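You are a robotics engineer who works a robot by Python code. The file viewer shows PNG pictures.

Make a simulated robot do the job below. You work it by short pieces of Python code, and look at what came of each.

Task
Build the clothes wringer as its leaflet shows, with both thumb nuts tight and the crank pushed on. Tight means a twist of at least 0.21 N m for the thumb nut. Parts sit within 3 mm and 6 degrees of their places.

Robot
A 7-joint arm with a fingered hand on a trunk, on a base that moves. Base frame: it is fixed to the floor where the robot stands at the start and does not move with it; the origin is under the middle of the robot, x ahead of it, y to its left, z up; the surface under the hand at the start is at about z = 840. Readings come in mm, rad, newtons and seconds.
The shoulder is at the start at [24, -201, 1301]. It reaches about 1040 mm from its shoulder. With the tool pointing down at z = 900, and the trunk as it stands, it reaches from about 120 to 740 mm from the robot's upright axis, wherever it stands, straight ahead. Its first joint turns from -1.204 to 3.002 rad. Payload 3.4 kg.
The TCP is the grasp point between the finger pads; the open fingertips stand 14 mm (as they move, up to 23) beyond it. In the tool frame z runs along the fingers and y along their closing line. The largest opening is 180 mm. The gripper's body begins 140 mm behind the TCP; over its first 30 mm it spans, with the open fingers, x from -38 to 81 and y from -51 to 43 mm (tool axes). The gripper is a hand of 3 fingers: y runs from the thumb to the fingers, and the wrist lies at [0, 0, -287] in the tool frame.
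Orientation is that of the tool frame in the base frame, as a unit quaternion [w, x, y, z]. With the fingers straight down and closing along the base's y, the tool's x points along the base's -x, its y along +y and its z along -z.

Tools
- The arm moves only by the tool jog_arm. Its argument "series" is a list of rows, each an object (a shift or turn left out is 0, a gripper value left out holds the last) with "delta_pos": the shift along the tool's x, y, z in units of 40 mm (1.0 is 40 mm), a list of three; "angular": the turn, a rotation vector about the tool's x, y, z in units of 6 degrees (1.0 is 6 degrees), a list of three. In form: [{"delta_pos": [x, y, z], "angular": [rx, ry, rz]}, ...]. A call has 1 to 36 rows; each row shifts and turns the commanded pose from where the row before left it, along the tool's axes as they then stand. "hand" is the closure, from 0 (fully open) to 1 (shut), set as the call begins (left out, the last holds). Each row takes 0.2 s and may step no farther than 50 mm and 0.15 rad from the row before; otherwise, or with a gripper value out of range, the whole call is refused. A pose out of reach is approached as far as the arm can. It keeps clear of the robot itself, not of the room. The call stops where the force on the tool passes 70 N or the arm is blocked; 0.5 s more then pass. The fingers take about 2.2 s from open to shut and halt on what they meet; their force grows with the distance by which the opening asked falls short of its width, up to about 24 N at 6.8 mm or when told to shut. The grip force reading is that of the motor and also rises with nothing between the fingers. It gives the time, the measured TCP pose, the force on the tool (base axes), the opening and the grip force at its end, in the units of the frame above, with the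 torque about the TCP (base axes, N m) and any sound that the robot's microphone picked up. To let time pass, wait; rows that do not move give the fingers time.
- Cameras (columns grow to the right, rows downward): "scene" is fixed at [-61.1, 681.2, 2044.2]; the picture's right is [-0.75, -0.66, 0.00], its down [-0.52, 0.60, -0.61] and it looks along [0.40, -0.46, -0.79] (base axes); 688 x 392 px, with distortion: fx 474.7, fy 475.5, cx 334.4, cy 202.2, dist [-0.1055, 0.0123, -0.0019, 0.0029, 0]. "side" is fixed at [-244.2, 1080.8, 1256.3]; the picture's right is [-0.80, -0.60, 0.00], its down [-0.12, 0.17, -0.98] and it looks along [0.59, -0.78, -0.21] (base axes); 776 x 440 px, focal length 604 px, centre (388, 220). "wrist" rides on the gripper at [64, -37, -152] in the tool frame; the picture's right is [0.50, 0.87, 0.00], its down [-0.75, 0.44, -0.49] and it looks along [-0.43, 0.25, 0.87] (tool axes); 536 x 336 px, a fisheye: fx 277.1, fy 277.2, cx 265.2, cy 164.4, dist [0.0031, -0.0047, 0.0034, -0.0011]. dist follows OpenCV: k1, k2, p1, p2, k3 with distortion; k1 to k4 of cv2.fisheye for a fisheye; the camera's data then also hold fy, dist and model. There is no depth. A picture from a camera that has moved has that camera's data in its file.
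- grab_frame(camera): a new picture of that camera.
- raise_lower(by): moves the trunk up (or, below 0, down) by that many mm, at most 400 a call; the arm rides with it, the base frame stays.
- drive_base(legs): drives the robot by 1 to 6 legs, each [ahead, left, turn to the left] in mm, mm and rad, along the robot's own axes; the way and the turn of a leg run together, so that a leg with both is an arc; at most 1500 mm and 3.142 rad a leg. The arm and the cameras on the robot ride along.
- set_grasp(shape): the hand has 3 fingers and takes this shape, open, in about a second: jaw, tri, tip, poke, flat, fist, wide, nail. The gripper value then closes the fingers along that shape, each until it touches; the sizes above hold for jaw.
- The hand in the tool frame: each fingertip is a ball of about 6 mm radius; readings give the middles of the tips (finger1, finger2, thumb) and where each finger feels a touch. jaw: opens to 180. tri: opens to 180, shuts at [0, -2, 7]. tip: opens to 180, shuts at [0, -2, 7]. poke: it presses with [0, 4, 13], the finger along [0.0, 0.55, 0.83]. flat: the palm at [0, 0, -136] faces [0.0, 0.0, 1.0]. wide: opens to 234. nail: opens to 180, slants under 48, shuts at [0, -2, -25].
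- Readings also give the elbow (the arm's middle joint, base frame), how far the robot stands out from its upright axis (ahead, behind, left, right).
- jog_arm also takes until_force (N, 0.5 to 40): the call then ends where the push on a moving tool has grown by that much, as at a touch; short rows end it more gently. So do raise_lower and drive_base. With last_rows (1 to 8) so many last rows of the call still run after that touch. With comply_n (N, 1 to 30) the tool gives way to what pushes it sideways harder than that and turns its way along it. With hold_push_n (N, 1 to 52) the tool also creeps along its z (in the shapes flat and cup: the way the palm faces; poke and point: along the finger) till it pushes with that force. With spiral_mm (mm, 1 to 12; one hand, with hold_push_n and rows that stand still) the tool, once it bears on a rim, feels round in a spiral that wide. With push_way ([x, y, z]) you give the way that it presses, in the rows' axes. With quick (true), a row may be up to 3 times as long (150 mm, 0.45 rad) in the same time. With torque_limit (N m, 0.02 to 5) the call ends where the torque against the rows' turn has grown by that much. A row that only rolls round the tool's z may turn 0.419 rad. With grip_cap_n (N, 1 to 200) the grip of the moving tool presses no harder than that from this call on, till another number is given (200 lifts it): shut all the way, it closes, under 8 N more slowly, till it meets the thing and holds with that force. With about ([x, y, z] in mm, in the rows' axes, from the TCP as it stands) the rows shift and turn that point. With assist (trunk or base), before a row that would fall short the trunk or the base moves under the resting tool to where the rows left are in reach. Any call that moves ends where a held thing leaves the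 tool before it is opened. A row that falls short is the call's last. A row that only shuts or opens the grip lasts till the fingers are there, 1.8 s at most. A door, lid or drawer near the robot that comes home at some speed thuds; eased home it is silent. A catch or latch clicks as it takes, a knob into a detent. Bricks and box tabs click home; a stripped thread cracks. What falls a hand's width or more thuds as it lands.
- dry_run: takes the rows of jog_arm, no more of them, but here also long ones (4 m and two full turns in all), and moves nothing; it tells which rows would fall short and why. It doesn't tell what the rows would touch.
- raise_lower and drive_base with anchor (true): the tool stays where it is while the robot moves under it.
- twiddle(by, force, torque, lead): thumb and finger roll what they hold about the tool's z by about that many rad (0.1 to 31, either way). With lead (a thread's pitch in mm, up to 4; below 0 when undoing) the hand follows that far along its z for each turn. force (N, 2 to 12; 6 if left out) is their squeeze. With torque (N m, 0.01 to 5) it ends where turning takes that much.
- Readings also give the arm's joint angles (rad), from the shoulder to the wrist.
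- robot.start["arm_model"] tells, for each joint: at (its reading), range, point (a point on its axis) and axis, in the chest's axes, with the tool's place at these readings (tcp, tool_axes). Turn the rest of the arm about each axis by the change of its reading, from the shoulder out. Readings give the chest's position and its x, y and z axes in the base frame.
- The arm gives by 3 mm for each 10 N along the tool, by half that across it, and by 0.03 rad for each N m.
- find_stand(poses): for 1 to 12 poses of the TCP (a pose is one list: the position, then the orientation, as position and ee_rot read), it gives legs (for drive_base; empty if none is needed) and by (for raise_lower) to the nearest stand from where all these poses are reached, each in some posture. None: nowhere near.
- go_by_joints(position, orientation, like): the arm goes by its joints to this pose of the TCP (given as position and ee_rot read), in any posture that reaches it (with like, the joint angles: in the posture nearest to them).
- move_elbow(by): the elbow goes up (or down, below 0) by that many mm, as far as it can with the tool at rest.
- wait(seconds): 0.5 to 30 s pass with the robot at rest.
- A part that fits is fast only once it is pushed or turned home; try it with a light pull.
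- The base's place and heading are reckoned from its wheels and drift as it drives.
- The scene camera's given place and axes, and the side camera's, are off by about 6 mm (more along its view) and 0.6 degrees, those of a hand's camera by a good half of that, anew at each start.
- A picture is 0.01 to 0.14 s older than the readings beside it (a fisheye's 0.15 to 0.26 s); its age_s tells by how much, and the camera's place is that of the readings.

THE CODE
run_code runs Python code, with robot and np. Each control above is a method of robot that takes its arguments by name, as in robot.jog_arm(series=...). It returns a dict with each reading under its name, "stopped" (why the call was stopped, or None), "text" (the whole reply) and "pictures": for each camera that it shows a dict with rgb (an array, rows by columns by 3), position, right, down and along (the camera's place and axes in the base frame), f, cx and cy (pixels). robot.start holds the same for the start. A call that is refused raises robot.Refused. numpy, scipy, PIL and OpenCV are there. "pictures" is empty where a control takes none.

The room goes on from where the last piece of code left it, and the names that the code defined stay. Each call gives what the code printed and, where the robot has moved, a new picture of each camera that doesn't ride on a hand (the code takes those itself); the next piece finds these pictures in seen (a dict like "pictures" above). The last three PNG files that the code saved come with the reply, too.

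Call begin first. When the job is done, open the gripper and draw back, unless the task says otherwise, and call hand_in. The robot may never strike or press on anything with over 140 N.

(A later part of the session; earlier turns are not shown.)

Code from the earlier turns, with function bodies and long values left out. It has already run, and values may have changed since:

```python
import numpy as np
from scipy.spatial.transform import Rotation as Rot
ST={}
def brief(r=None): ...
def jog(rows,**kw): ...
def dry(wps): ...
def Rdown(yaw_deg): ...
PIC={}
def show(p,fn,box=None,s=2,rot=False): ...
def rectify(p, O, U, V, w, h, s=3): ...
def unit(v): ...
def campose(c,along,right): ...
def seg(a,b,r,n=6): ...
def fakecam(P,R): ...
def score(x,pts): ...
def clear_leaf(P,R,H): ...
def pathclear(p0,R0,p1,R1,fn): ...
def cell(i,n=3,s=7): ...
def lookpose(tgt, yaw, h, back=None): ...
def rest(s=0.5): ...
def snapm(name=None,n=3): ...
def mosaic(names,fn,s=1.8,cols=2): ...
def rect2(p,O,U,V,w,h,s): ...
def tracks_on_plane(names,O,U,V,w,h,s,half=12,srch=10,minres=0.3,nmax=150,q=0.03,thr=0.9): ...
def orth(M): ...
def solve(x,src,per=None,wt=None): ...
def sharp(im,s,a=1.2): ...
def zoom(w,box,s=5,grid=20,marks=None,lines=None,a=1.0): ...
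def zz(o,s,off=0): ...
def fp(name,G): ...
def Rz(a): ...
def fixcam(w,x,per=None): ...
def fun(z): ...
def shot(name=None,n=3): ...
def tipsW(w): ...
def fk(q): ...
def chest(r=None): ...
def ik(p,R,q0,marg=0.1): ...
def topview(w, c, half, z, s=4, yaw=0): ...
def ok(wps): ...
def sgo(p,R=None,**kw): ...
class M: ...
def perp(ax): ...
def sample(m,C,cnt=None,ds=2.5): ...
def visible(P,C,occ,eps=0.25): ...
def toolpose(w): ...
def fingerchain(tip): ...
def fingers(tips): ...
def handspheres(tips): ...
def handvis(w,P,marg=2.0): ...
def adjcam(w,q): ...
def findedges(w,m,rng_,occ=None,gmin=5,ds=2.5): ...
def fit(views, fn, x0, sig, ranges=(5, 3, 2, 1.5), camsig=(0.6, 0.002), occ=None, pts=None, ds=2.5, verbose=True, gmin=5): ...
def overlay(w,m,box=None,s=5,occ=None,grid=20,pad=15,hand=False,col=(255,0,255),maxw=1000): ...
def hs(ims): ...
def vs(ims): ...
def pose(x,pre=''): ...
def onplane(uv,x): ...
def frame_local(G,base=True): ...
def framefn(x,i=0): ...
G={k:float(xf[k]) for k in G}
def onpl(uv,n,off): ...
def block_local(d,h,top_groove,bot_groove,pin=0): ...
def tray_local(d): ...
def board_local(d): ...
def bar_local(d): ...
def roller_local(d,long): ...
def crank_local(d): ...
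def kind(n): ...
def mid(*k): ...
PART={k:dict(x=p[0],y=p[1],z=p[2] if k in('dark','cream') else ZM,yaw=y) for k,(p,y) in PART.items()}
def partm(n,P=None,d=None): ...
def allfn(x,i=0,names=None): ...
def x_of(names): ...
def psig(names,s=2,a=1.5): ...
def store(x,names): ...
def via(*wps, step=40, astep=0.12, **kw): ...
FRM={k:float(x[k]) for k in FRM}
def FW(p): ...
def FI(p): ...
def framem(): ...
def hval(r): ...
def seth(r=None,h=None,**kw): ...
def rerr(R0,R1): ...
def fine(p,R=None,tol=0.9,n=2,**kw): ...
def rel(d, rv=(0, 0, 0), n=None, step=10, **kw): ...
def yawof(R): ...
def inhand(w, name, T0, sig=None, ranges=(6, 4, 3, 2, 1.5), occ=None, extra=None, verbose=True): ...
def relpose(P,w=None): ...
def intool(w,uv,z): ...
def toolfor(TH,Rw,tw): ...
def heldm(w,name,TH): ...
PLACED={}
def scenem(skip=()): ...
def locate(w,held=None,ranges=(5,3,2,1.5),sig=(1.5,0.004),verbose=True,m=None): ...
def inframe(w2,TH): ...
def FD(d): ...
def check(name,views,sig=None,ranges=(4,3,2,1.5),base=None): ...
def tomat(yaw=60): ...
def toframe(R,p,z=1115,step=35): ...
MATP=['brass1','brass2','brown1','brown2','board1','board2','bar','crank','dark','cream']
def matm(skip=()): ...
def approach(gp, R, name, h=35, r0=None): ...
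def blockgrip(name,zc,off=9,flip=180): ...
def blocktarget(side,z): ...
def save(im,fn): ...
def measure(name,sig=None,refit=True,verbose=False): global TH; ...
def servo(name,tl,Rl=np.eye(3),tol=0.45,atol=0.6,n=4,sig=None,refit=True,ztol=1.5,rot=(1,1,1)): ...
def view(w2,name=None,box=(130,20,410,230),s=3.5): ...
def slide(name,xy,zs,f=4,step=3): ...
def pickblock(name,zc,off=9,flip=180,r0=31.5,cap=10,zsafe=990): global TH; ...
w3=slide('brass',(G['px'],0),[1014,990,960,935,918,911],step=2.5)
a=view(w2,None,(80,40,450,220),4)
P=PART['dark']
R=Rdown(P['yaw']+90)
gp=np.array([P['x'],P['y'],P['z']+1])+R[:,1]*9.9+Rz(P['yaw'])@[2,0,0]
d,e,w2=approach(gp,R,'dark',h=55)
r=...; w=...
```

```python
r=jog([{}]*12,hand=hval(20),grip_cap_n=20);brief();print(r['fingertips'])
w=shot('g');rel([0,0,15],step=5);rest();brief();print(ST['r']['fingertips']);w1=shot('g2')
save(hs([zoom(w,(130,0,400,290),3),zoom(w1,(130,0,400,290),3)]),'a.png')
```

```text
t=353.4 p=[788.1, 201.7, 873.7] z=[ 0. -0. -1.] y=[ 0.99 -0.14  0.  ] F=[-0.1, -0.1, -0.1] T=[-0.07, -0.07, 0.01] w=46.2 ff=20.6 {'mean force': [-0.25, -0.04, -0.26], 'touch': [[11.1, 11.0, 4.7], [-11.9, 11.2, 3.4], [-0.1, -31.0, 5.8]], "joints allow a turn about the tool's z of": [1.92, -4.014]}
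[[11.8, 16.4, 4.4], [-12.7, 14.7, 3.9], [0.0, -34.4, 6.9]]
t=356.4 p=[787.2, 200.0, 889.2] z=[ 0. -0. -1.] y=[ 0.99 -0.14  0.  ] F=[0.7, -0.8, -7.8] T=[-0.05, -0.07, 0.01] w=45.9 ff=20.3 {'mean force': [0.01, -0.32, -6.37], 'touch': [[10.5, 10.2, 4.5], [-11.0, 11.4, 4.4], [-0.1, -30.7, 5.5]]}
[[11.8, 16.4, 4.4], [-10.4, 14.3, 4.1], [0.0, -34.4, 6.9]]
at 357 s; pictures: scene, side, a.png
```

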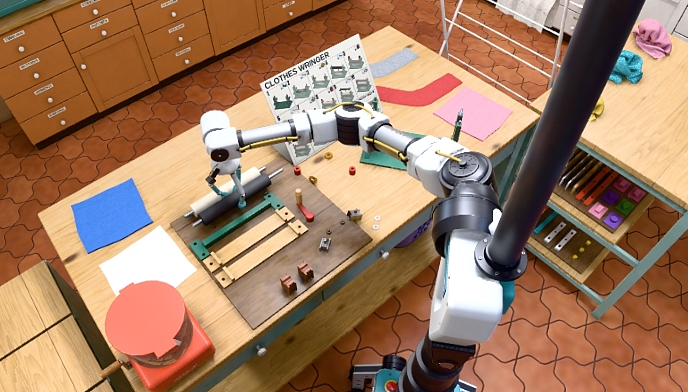

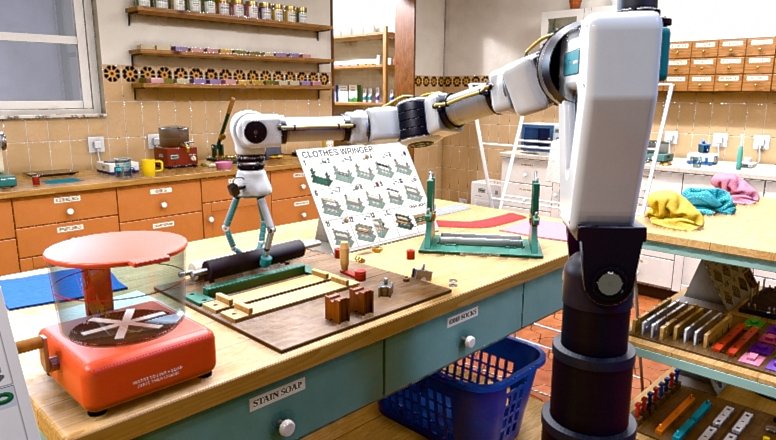

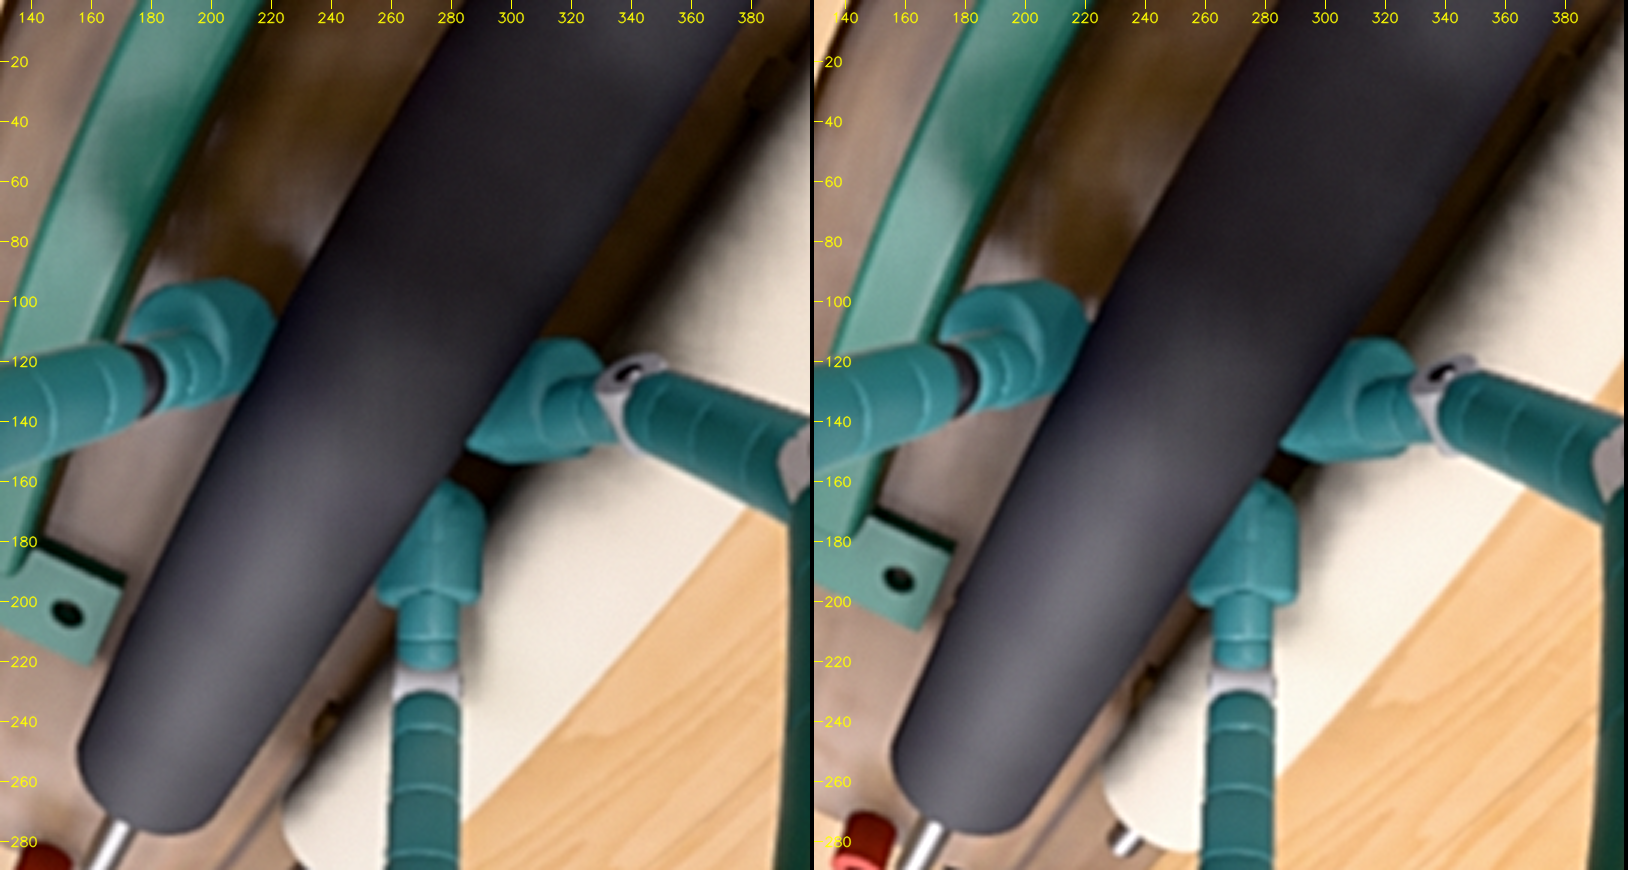

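```python
MATP.remove('dark')
T0=relpose(PART['dark'],w);print(T0[1])
rel([0,0,60],step=10);w=shot('g3')
TH,m=inhand(w,'dark',T0,sig=dict(x=1.5,y=2,z=1.5,b=3,c=3),ranges=(4,3,2,1.5));print(TH[1])
def axis_tool(TH,head):
    # tool pose, upright, that turns the part's x to this heading
    a=TH[0][:,0];R=Rdown(0);v=R@a;return Rdown(head-np.degrees(np.arctan2(v[1],v[0])))
tR=axis_tool(TH,FRM['fyaw']);tp=FW([0,0,1085])-tR@TH[1];print(tp,yawof(tR))
via(([720,210,1040],None),([600,150,1110],None),([570,0,1115],Rdown(-35)),([545,-200,1115],tR),([tp[0],tp[1],1115],tR),step=18,astep=0.05)
w=shot('g4');brief()
TH,m=inhand(w,'dark',TH,sig=dict(x=1.5,y=2,z=1.5,b=3,c=3),ranges=(4,3,2,1.5));print(TH[1])
w2=locate(w,('dark',TH));print(inframe(w2,TH))
save(view(w2,'dark',(80,0,460,336),3),'a.png')
```

```text
[  2.   -11.49   3.4 ]
fit x=1.53(0.70) y=1.79(0.07) z=-3.22(0.30) b=-1.36(0.20) c=0.16(0.05) | n=211 med=0.11
[ 3.53 -9.71  0.18]
[ 510.21 -359.21 1085.61] -62.9858392390212
t=371.3 p=[510.4, -361.0, 1117.3] z=[ 0.  0. -1.] y=[ 0.46 -0.89 -0.  ] F=[0.4, -0.2, -6.8] T=[-0.05, -0.02, 0.04] w=44.4 ff=20.3 {'mean force': [0.03, 0.14, -6.42], 'touch': [[8.1, 10.8, 3.2], [-8.6, 10.6, 2.6], [-0.2, -31.3, 6.3]]}
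fit x=0.58(0.67) y=-0.25(0.07) z=-0.58(0.30) b=-2.73(0.19) c=0.19(0.05) | n=217 med=0.14
[ 4.1  -9.95 -0.4 ]
fit  | n=420 med=0.43
(array([  -1.06,    1.4 , 1116.88]), array([-0.  , -3.94,  0.23]))
at 371 s; pictures: scene, side, a.png
```

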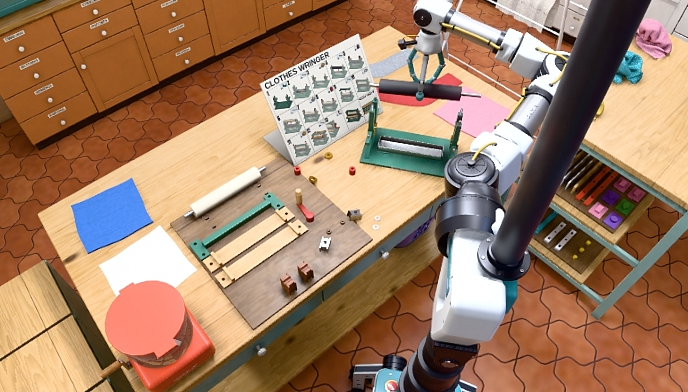

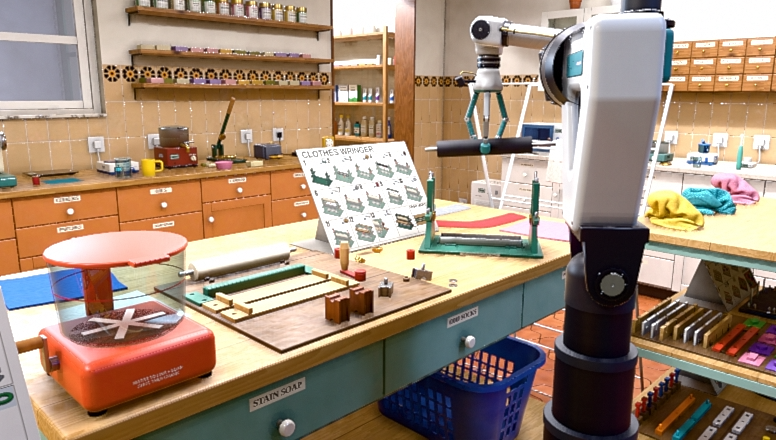

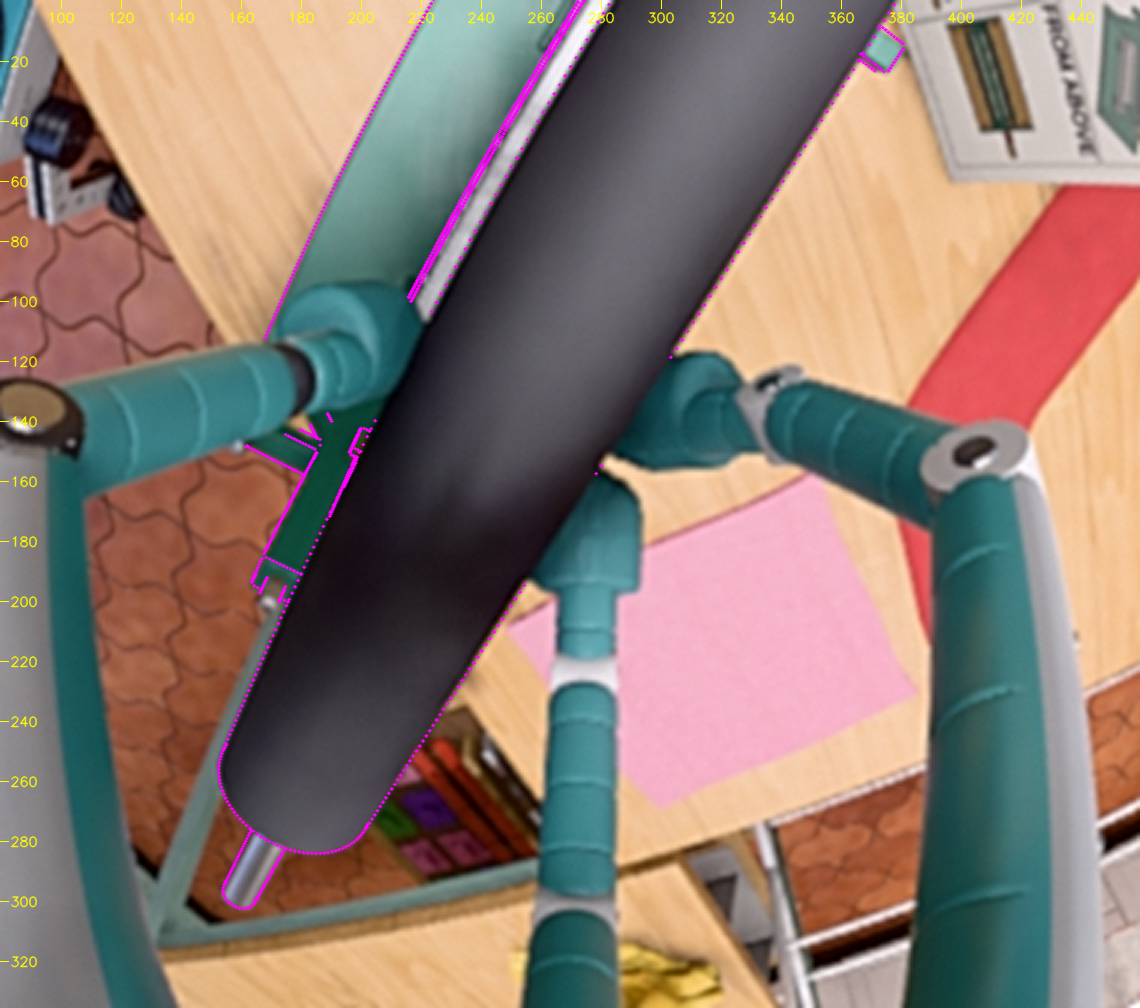

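```python
RS=dict(x=0.8,y=1,z=1,b=2.5,c=1.5)
def aim(t,rv,tl,Rl=np.eye(3),rot=(1,1,1),**kw):
    e=np.degrees(Rot.from_matrix(Rl@Rot.from_rotvec(np.radians(rv)).as_matrix().T).as_rotvec())*rot;ew=FD(np.radians(e));arm=ST['R']@TH[1]
    return rel(FD(np.array(tl)-t)-np.cross(ew,arm),ew,**kw)
t,rv=inframe(w2,TH)
aim(t,rv,[0,0,1068],rot=(0,1,1),step=15)
t,rv,w2=measure('dark',RS);print(t,rv,TH[1])
r=aim(t,rv,[0,0,1000],rot=(0,1,1),step=5,until_force=4);brief()
t,rv,w2=measure('dark',RS);print(t,rv,TH[1])
if not r['stopped']:
    r=aim(t,rv,[0,0,962],rot=(0,1,1),step=5,until_force=4);brief()
    t,rv,w2=measure('dark',RS);print(t,rv,TH[1])
save(view(w2,'dark',(80,0,460,336),3),'a.png')
```

```text
[   0.3    -0.65 1065.69] [ 0.22  0.2  -0.34] [  4.23 -10.14  -0.51]
t=377.2 p=[511.9, -360.3, 1000.9] z=[ 0.06  0.03 -1.  ] y=[ 0.46 -0.89  0.  ] F=[-0.3, 0.0, -5.9] T=[-0.07, 0.0, 0.01] w=44.6 ff=20.2 {'touch': [[8.1, 11.2, 3.6], [-6.8, 11.3, 2.8], [-0.8, -31.8, 6.1]], "joints allow a turn about the tool's z of": [1.571, -4.189]}
[  -1.07   -0.62 1001.01] [ 0.22 -0.19 -0.18] [  4.44 -10.35  -0.75]
t=379.8 p=[510.0, -361.0, 962.8] z=[ 0.06  0.03 -1.  ] y=[ 0.46 -0.89  0.  ] F=[0.1, -0.1, -7.6] T=[-0.09, -0.05, 0.0] w=44.7 ff=19.8 {'touch': [[7.9, 11.3, 3.6], [-7.5, 11.0, 1.3], [0.4, -30.8, 6.9]], "joints allow a turn about the tool's z of": [1.571, -4.189]}
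[ -0.39  -0.24 962.55] [-0.04 -0.92  0.15] [  4.8  -10.18  -0.93]
at 380 s; pictures: scene, side, a.png
```

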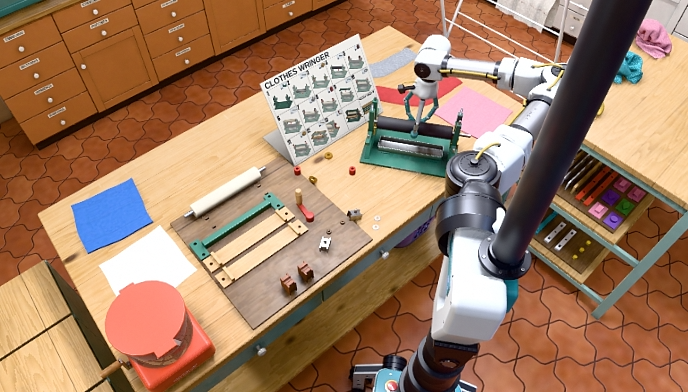

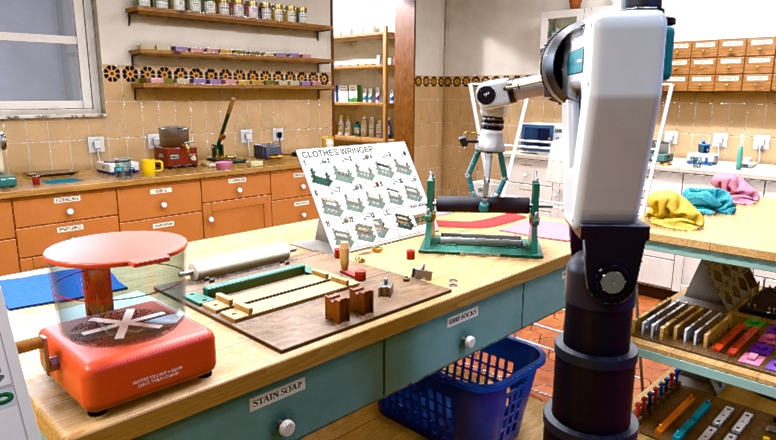

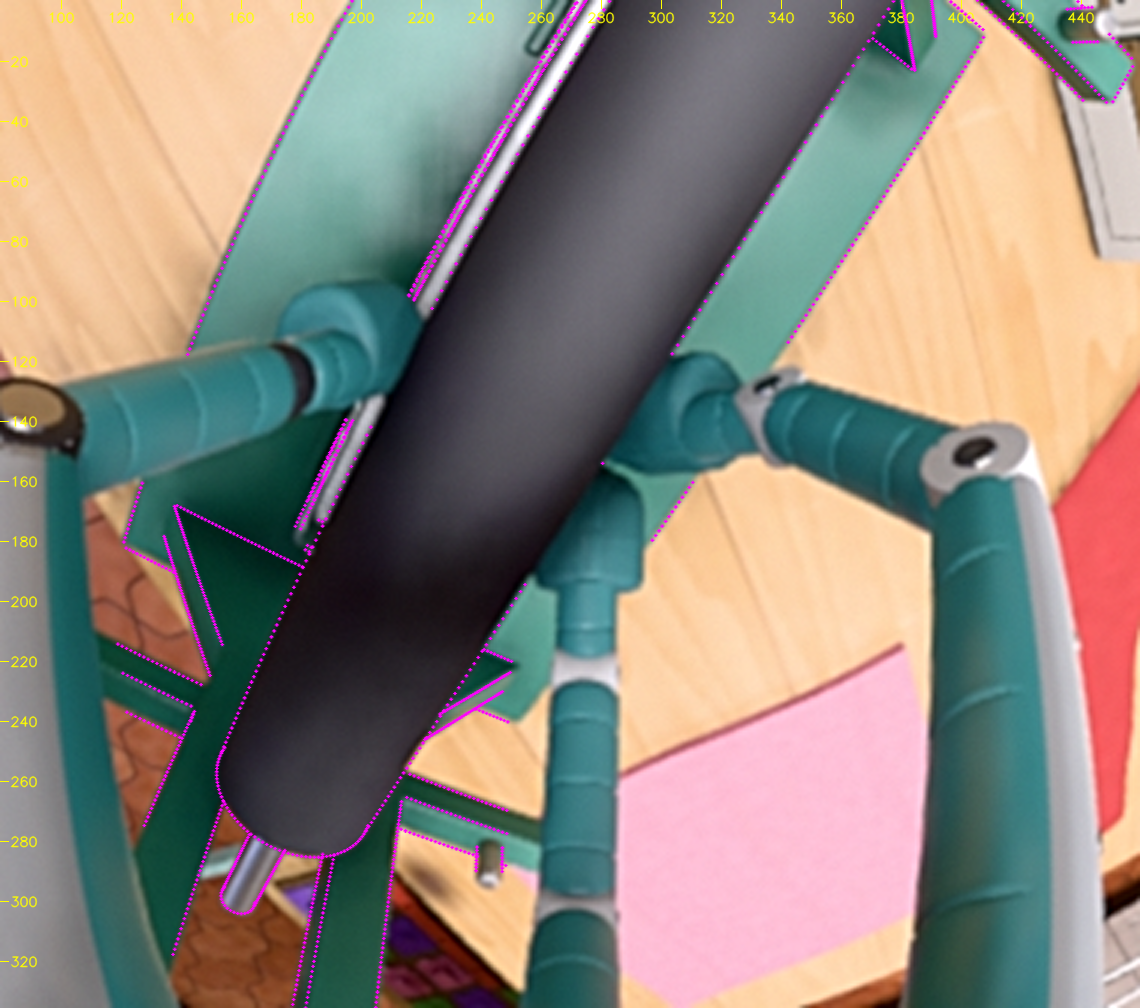

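```python
r=aim(t,rv,[-0.7,0,946],rot=(0,1,1),step=2,until_force=3);brief()
t,rv,w2=measure('dark',RS);print(t,rv,TH[1])
if not r['stopped']:
    r=rel(FD([0,-t[1]*0.7,-16]),step=1.5,until_force=5);brief()
    t,rv,w2=measure('dark',RS);print(t,rv,TH[1]);brief()
```

```text
t=382.8 p=[508.6, -360.7, 945.4] z=[ 0.07  0.04 -1.  ] y=[ 0.46 -0.89 -0.  ] F=[-0.5, -0.1, -6.7] T=[-0.05, -0.03, -0.01] w=44.8 ff=20.1 {'touch': [[7.4, 11.3, 3.4], [-7.1, 10.8, 2.4], [-0.3, -30.5, 6.3]], "joints allow a turn about the tool's z of": [1.571, -4.189]}
[ -1.36   0.17 946.19] [-0.19 -0.31 -0.24] [  5.17 -10.3   -0.96]
t=385.9 p=[509.4, -360.8, 936.7] z=[ 0.07  0.04 -1.  ] y=[ 0.46 -0.89 -0.  ] F=[-0.3, 0.9, -4.3] T=[-0.06, 0.0, 0.02] w=44.9 ff=20.2 STOP:stopped in row 10: the force on the tool changed by as much as was asked; the commanded pose now lies on the row's line, as far along as the tool got {'touch': [[7.1, 11.1, 2.6], [-7.0, 11.0, 2.3], [-0.1, -31.2, 5.8]], "joints allow a turn about the tool's z of": [1.571, -4.189], 'stopped in row 10': "the force on the tool changed by as much as was asked; the commanded pose now lies on the row's line, as far along as the tool got"}
[ -1.1    0.63 937.21] [-0.13 -0.33 -0.41] [  5.18 -10.31  -1.18]
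t=386.4 p=[509.3, -360.8, 936.6] z=[ 0.07  0.04 -1.  ] y=[ 0.45 -0.89 -0.  ] F=[0.4, -0.1, -4.3] T=[-0.06, -0.03, 0.0] w=44.9 ff=20.2 {'mean force': [1.39, -0.31, -4.52], 'touch': [[7.8, 11.3, 2.7], [-7.1, 11.2, 2.5], [0.4, -30.9, 5.8]]}
at 386 s; pictures: scene, side
```

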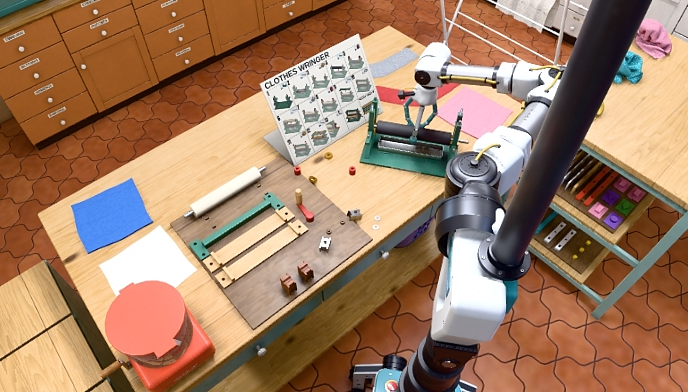

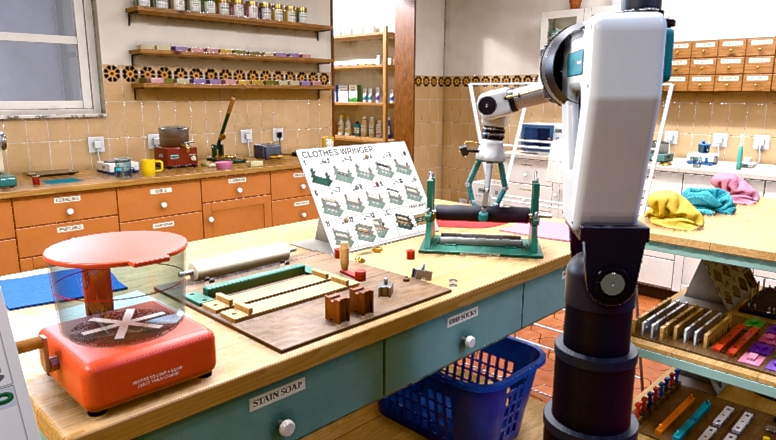

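```python
rel([0,0,-1.5]);rest();brief()
seth(46);rel([0,0,50],step=10);seth(h=0)
PLACED['dark']=(np.eye(3),np.array([0,0,935.5]))
sgo(FW([0,0,1030]),Rdown(-63));sgo(FW([0,-30,1030]),Rdown(-3));w=shot('c1')
sgo(FW([0,0,1090]),Rdown(-3));w1=shot('c2')
x,ws,m,o=check('dark',[w,w1],sig=dict(x=3,y=2,z=3,b=1,c=1))
save(vs([zoom(ws[0],(80,60,450,190),4.5),overlay(ws[0],m+o,box=(80,60,450,190),s=4.5)]),'a.png')
```

```text
t=387.2 p=[509.2, -360.8, 936.4] z=[ 0.07  0.04 -1.  ] y=[ 0.45 -0.89 -0.  ] F=[2.6, -0.8, -2.8] T=[-0.02, 0.0, -0.05] w=44.8 ff=20.0 {'mean force': [1.52, -0.89, -2.4], 'touch': [[8.6, 10.7, 3.0], [-7.3, 10.7, 1.9], [0.0, -31.0, 6.2]]}
fit x=2.16(0.27) y=-0.49(0.10) z=937.40(0.22) b=0.09(0.32) c=0.10(0.12) | n=625 med=0.29
at 399 s; pictures: scene, side, a.png
```

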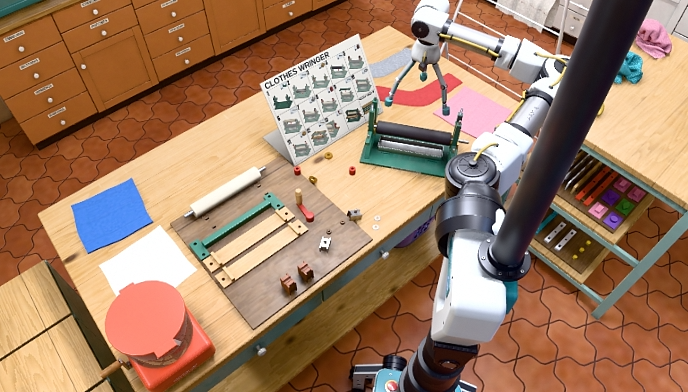

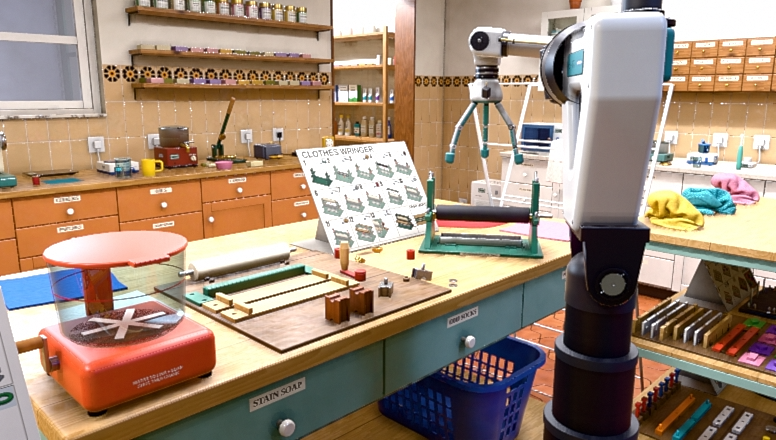

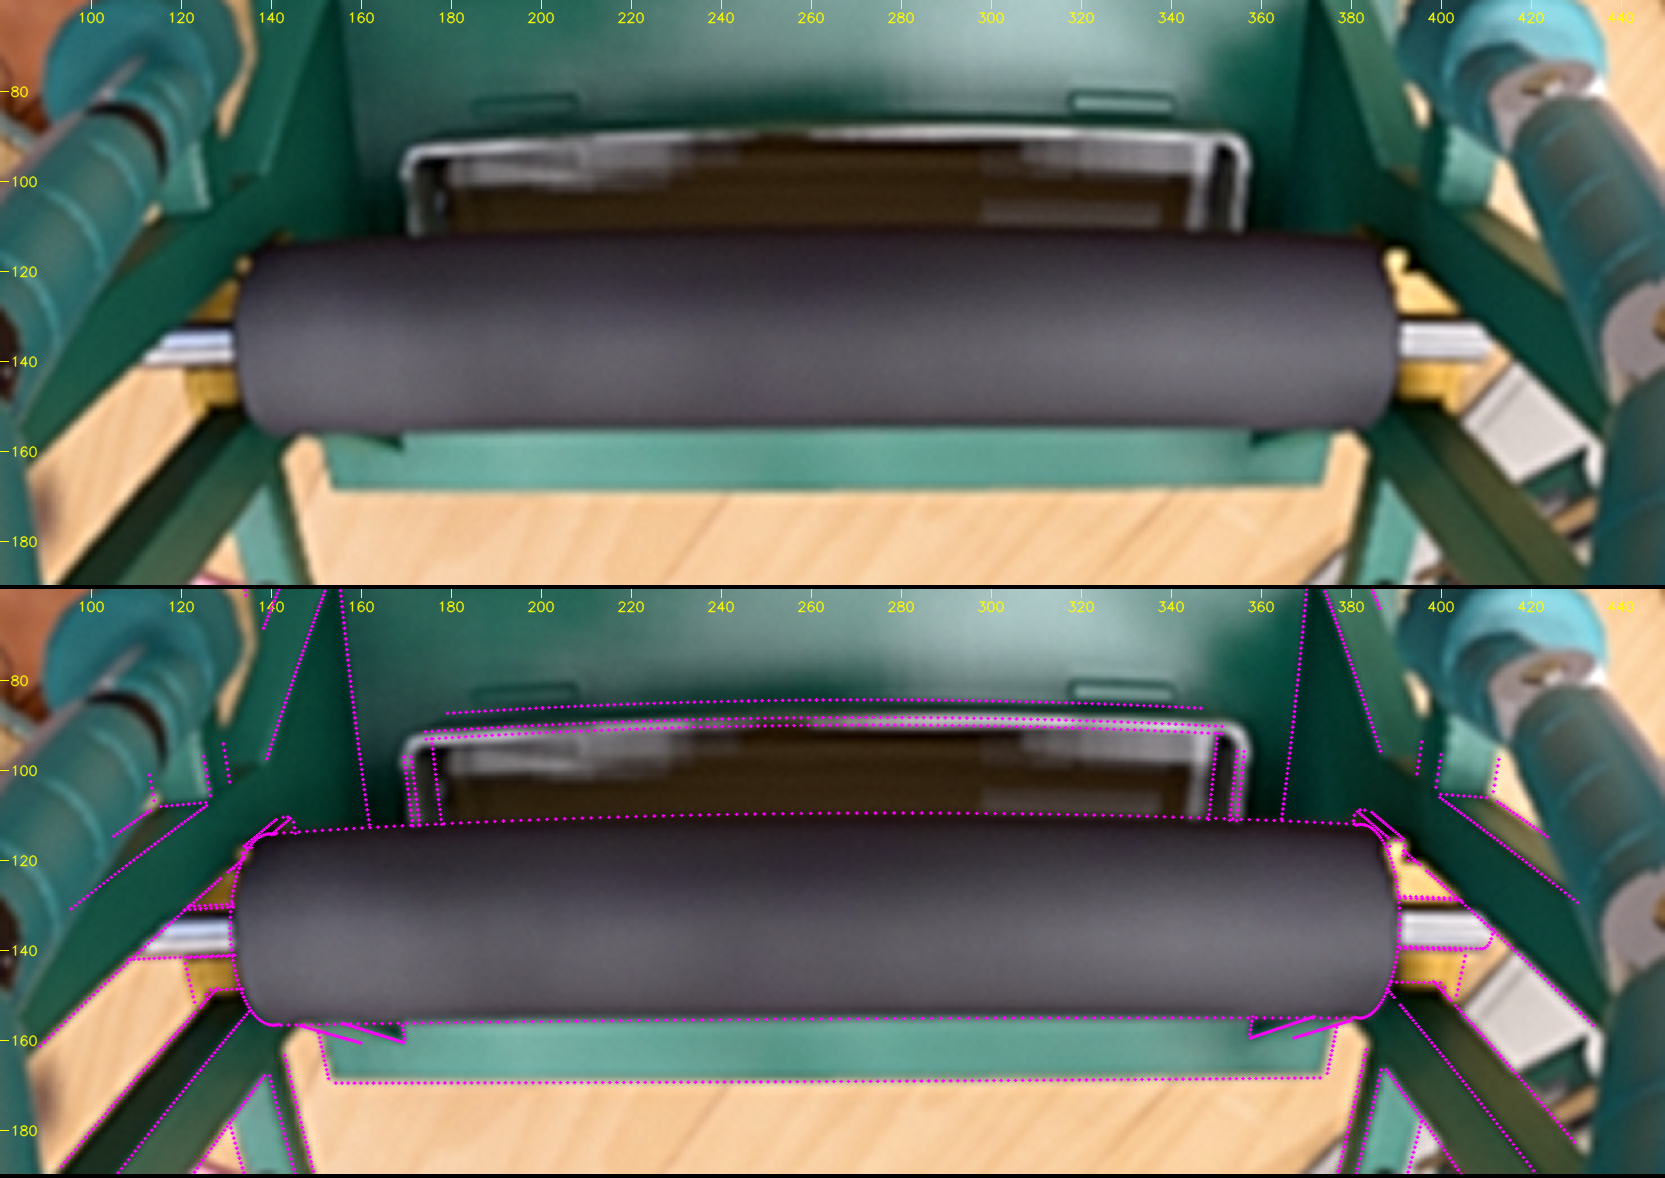

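```python
PLACED['dark']=(np.eye(3),np.array([2.1,-0.3,937.0]))
tomat(82);a=pickblock('brown1',34,zsafe=1000)
tp,tR=toolfor(TH,*blocktarget(-1,G['zl']+8));print(tp,yawof(tR))
toframe(tR,tp,z=1135);fine(tp,tR)
w2=servo('brown',[-G['px'],0,G['zt']+4],tol=0.55,atol=0.8)
save(hs([a,view(w2,'brown',(160,30,360,210),5)]),'a.png')
```

```text
fit  | n=1486 med=0.21
fit x=452.57(0.09) y=300.01(0.09) yaw=262.23(0.32) | n=226 med=0.23
way [  0.29   1.06 -35.91] turn [-0.01 -0.08 -0.22]
t=416.4 p=[453.8, 309.4, 891.1] z=[-0. -0. -1.] y=[ 0.14  0.99 -0.  ] F=[-0.2, -0.5, -1.1] T=[-0.01, 0.0, -0.01] w=30.4 ff=10.1 {'mean force': [0.15, -0.02, -0.07], 'touch': [[9.7, 5.8, 4.6], [-8.6, 6.3, 3.6], [0.0, -18.6, 6.8]], "joints allow a turn about the tool's z of": [2.618, -3.491]}
[[8.9, 11.3, 5.5], [-7.4, 11.1, 3.9], [-0.3, -22.7, 7.4]]
fit x=-0.00(0.50) y=0.19(0.37) z=-0.20(0.81) a=0.01(0.44) b=-0.09(0.45) c=-0.53(0.46) | n=98 med=0.44
fit x=-0.83(0.24) y=2.16(0.20) z=-0.29(0.57) a=-2.82(0.29) b=-1.12(0.33) c=0.50(0.38) | n=131 med=0.24
[-1.39 -3.93 41.04] [-0.17, -0.34, -0.42]
[ 637.02 -283.08 1100.73] 27.131022379056073
t=421.1 p=[511.0, 306.1, 1050.4] z=[-0.  0. -1.] y=[ 0.13  0.99 -0.  ] F=[0.3, 0.4, -0.3] T=[-0.03, -0.01, 0.0] w=8.2 ff=0.0 STOP:stopped in row 6: the held thing left the tool; the commanded pose is now the measured one {"joints allow a turn about the tool's z of": [2.443, -3.316], 'stopped in row 6': 'the held thing left the tool; the commanded pose is now the measured one'}
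Traceback (most recent call last):
  File "code56", line 5, in <module>
    toframe(tR,tp,z=1135);fine(tp,tR)
    ~~~~~~~^^^^^^^^^^^^^^
  File "code43", line 6, in toframe
    via(([ST['p'][0]*.5+290,ST['p'][1],1060],None),([580,100,z],None),([560,-170,z],R),([p[0],p[1],z],R),step=step,astep=0.1)
    ~~~^^^^^^^^^^^^^^^^^^^^^^^^^^^^^^^^^^^^^^^^^^^^^^^^^^^^^^^^^^^^^^^^^^^^^^^^^^^^^^^^^^^^^^^^^^^^^^^^^^^^^^^^^^^^^^^^^^^^^^
  File "code33", line 7, in via
    if r['stopped']: brief(r); raise Exception('stopped')
                               ^^^^^^^^^^^^^^^^^^^^^^^^^^
Exception: stopped
at 421 s; pictures: scene, side
```

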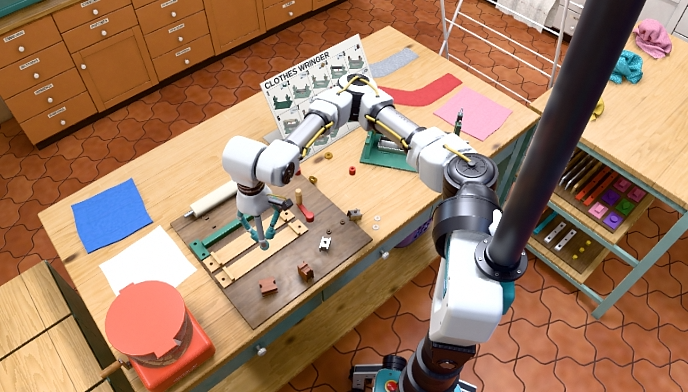

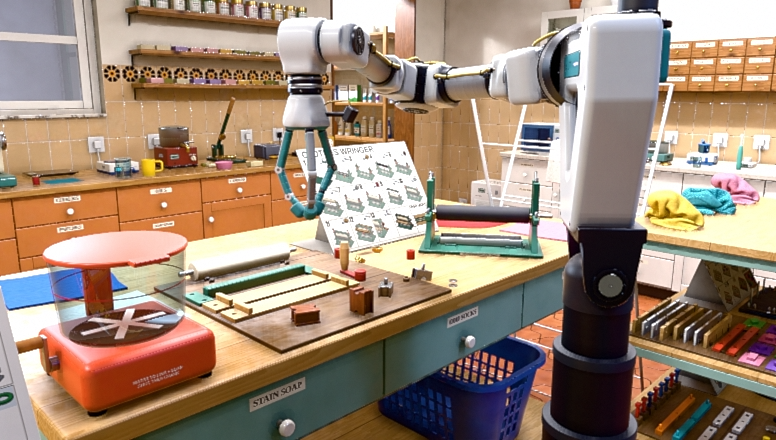

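```python
print(ST['r']['text'][-400:])
seth(h=0);sgo([490,300,960],Rdown(82));w=shot('f1');sgo([530,370,960],Rdown(-20));w1=shot('f2')
save(vs([hs([zoom(PIC['g'],(180,70,330,200),5),zoom(PIC['g2'],(180,70,330,200),5)]),hs([zoom(w,(170,60,360,210),4),zoom(w1,(170,60,360,210),4)])]),'a.png')
```

```text
low a turn about the tool's z of: [2.443, -3.316]
trunk travel left (down, up): [-403.0, 139.0]
robot x, y, heading: [16.7, 196.8, 0.519]
stands out: [547.0, 287.0, 251.0, 547.0]
chest position: [26.6, 197.4, 1294.9]
chest axes: [[0.8656, 0.5003, -0.0183], [-0.5003, 0.8658, 0.0057], [0.0187, 0.0043, 0.9998]]
stopped in row 6: the held thing left the tool; the commanded pose is now the measured one
at 430 s; pictures: scene, side, a.png
```

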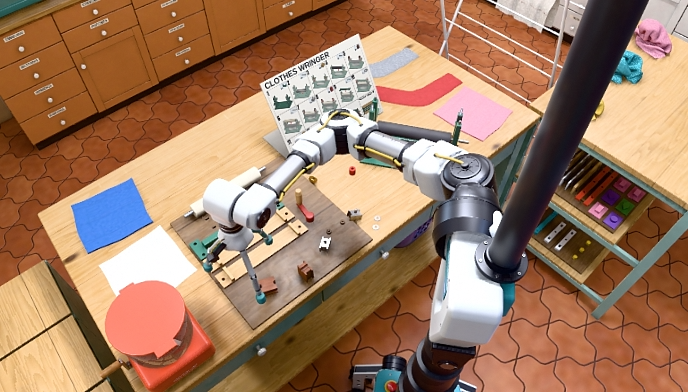

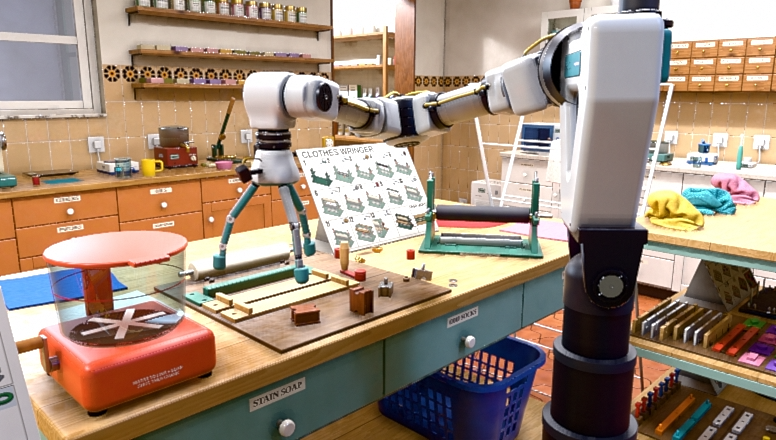

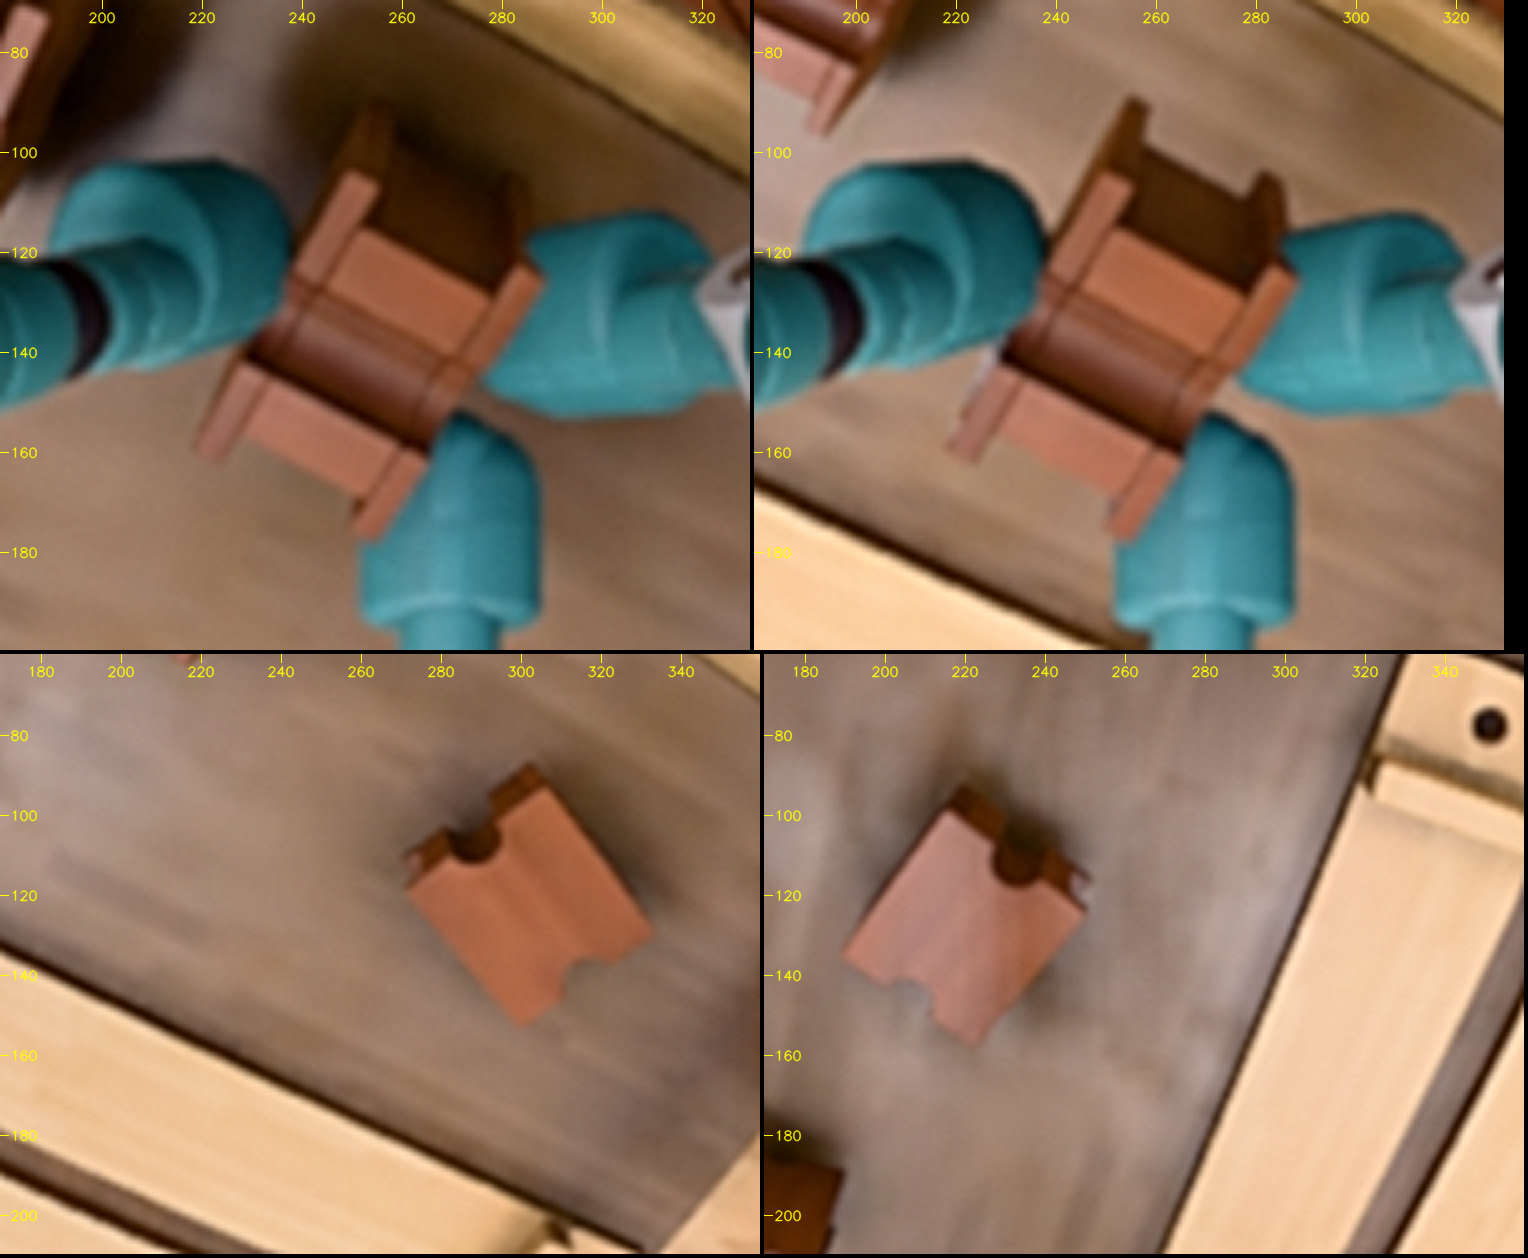

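```python
MATP=[n for n in MATP if n!='brown1']
def grabblock(name,zc,off=11,flip=180,r0=33.5,cap=5,zsafe=1000,h=35):
    global TH
    gp,R=blockgrip(name,zc,off,flip)
    via(([max(gp[0],480),gp[1],zsafe],R));seth(r0)
    d,e,w2=approach(gp,R,name,h=h)
    r=rel(d,e,step=8,until_force=3)
    if r['stopped']: brief();raise Exception('touch')
    r=jog([{}]*12,hand=1.0,grip_cap_n=cap);brief();print(r['fingertips'])
    w=shot('g');T0=relpose(PART[name],w);tc=ST['r']['touch'];T0=(T0[0],np.array([T0[1][0],(tc[0][1]+tc[1][1])/4+tc[2][1]/2,T0[1][2]]))
    TH,m=inhand(w,name,T0,sig=dict(x=2,y=2,z=1,a=.5,b=.5,c=3),ranges=(4,3,2,1.5))
    rel([0,0,6],step=6)
    for i in range(3):
        rest(3);w=shot('g2');TH,m=inhand(w,name,TH,sig=dict(x=2,y=2,z=.7,a=3,b=3,c=3),ranges=(3,2,1.5));print(TH[1],ST['r']['fingertips'],ST['r'].get('touch'),ST['r']['finger_force'],ST['r']['width'])
    return overlay(w,m,s=6)
a=grabblock('brown2',23);save(a,'a.png')
```

```text
fit  | n=1253 med=0.21
fit x=444.55(0.09) y=240.52(0.08) yaw=261.94(0.26) | n=258 med=0.20
way [  0.14   1.07 -35.3 ] turn [-0.3   0.04 -0.3 ]
t=444.5 p=[445.7, 251.9, 879.4] z=[ 0. -0. -1.] y=[0.14 0.99 0.  ] F=[0.6, -0.6, 0.9] T=[-0.01, 0.07, -0.01] w=31.1 ff=5.1 {'mean force': [-0.09, -0.06, 0.19], 'touch': [[15.2, 5.3, 7.1], [-15.5, 6.4, 6.3], [0.5, -19.5, 6.6]], "joints allow a turn about the tool's z of": [2.618, -3.491]}
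[[15.8, 9.2, 6.6], [-16.2, 9.7, 6.5], [-0.7, -24.4, 7.7]]
fit x=-0.59(0.50) y=0.17(0.31) z=-0.04(0.62) a=-0.44(0.41) b=0.08(0.45) c=-0.57(0.33) | n=134 med=0.36
fit x=0.13(0.74) y=0.79(0.27) z=-0.08(0.52) a=-1.31(0.40) b=-0.03(0.82) c=0.21(0.29) | n=134 med=0.21
[-0.77 -6.21 29.43] [[15.8, 9.2, 6.6], [-16.2, 9.7, 6.5], [-0.7, -24.4, 7.7]] [[14.6, 4.9, 6.9], [-14.8, 6.0, 5.7], [0.2, -19.7, 7.2]] 4.7 31.1
fit x=0.13(0.67) y=0.18(0.26) z=-0.11(0.52) a=-0.28(0.40) b=0.14(0.75) c=0.20(0.28) | n=141 med=0.25
[-0.64 -6.03 29.32] [[15.8, 9.2, 6.6], [-16.2, 9.7, 6.5], [-0.7, -24.4, 7.7]] [[14.6, 4.8, 6.9], [-15.5, 5.4, 6.3], [-0.2, -20.4, 7.7]] 4.9 31.1
fit x=0.03(0.69) y=-0.03(0.27) z=-0.09(0.52) a=0.01(0.40) b=-0.02(0.77) c=-0.07(0.28) | n=140 med=0.28
[-0.6  -6.06 29.23] [[15.8, 9.2, 6.6], [-16.2, 9.7, 6.5], [-0.7, -24.4, 7.7]] [[14.0, 5.4, 7.8], [-15.5, 5.5, 7.1], [0.1, -19.9, 6.9]] 4.6 31.1
at 456 s; pictures: scene, side, a.png
```

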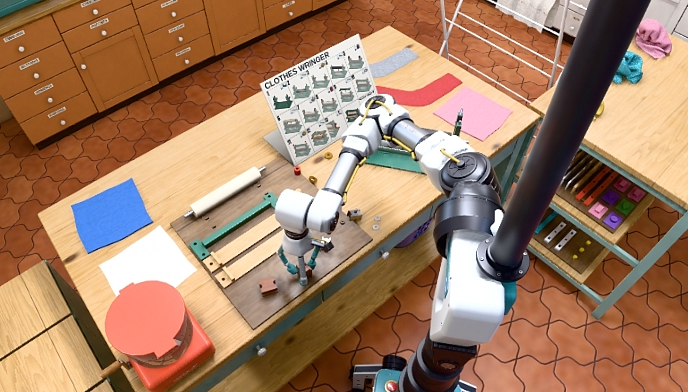

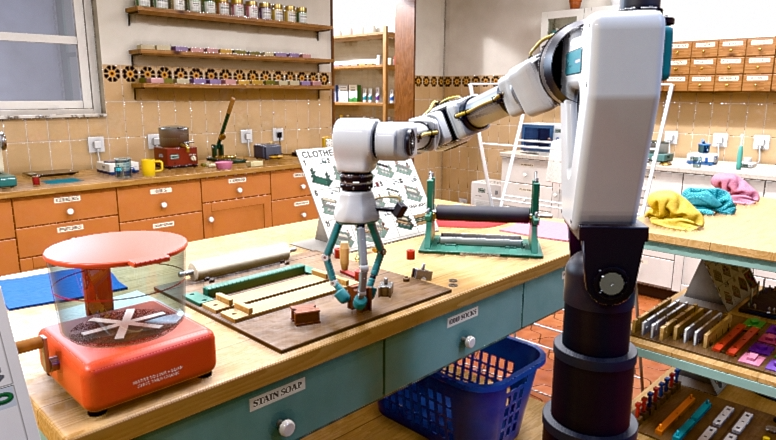

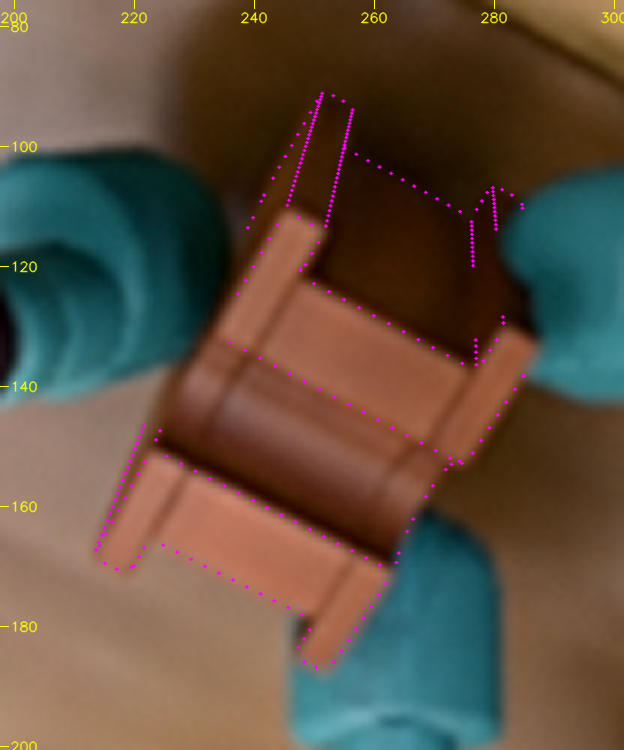

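```python
MATP.remove('brown2')
rel([0,0,70],step=12)
def toframe(R,p,z=1115,step=22):
    via(([ST['p'][0]*.5+290,ST['p'][1],1060],None),([580,100,z],None),([560,-170,z],R),([p[0],p[1],z],R),step=step,astep=0.07)
tp,tR=toolfor(TH,Rz(FRM['fyaw']),FW([138.5,0,G['zl']+8]));print(tp,yawof(tR))
toframe(tR,tp,z=1120);fine(tp,tR);print(ST['r']['fingertips'])
w2=servo('brown',[138.4,0,G['zt']+4],tol=0.55,atol=0.8)
save(view(w2,'brown',(160,30,360,210),4),'a.png')
```

```text
[ 391.52 -407.96 1088.92] 26.999337100227404
[[15.1, 10.1, 5.0], [-13.9, 9.6, 6.2], [-0.7, -24.4, 7.7]]
  at [ 138.62    0.22 1059.28] turn left [-0.15 -0.37 -0.59] TH [-0.79 -5.86 29.31] F [0.24, 0.02, -0.78]
  at [ 138.78    0.23 1031.57] turn left [-0.59 -0.2  -0.25] TH [-1.08 -6.04 29.34] F [0.21, 0.18, -0.29]
at 473 s; pictures: scene, side, a.png
```

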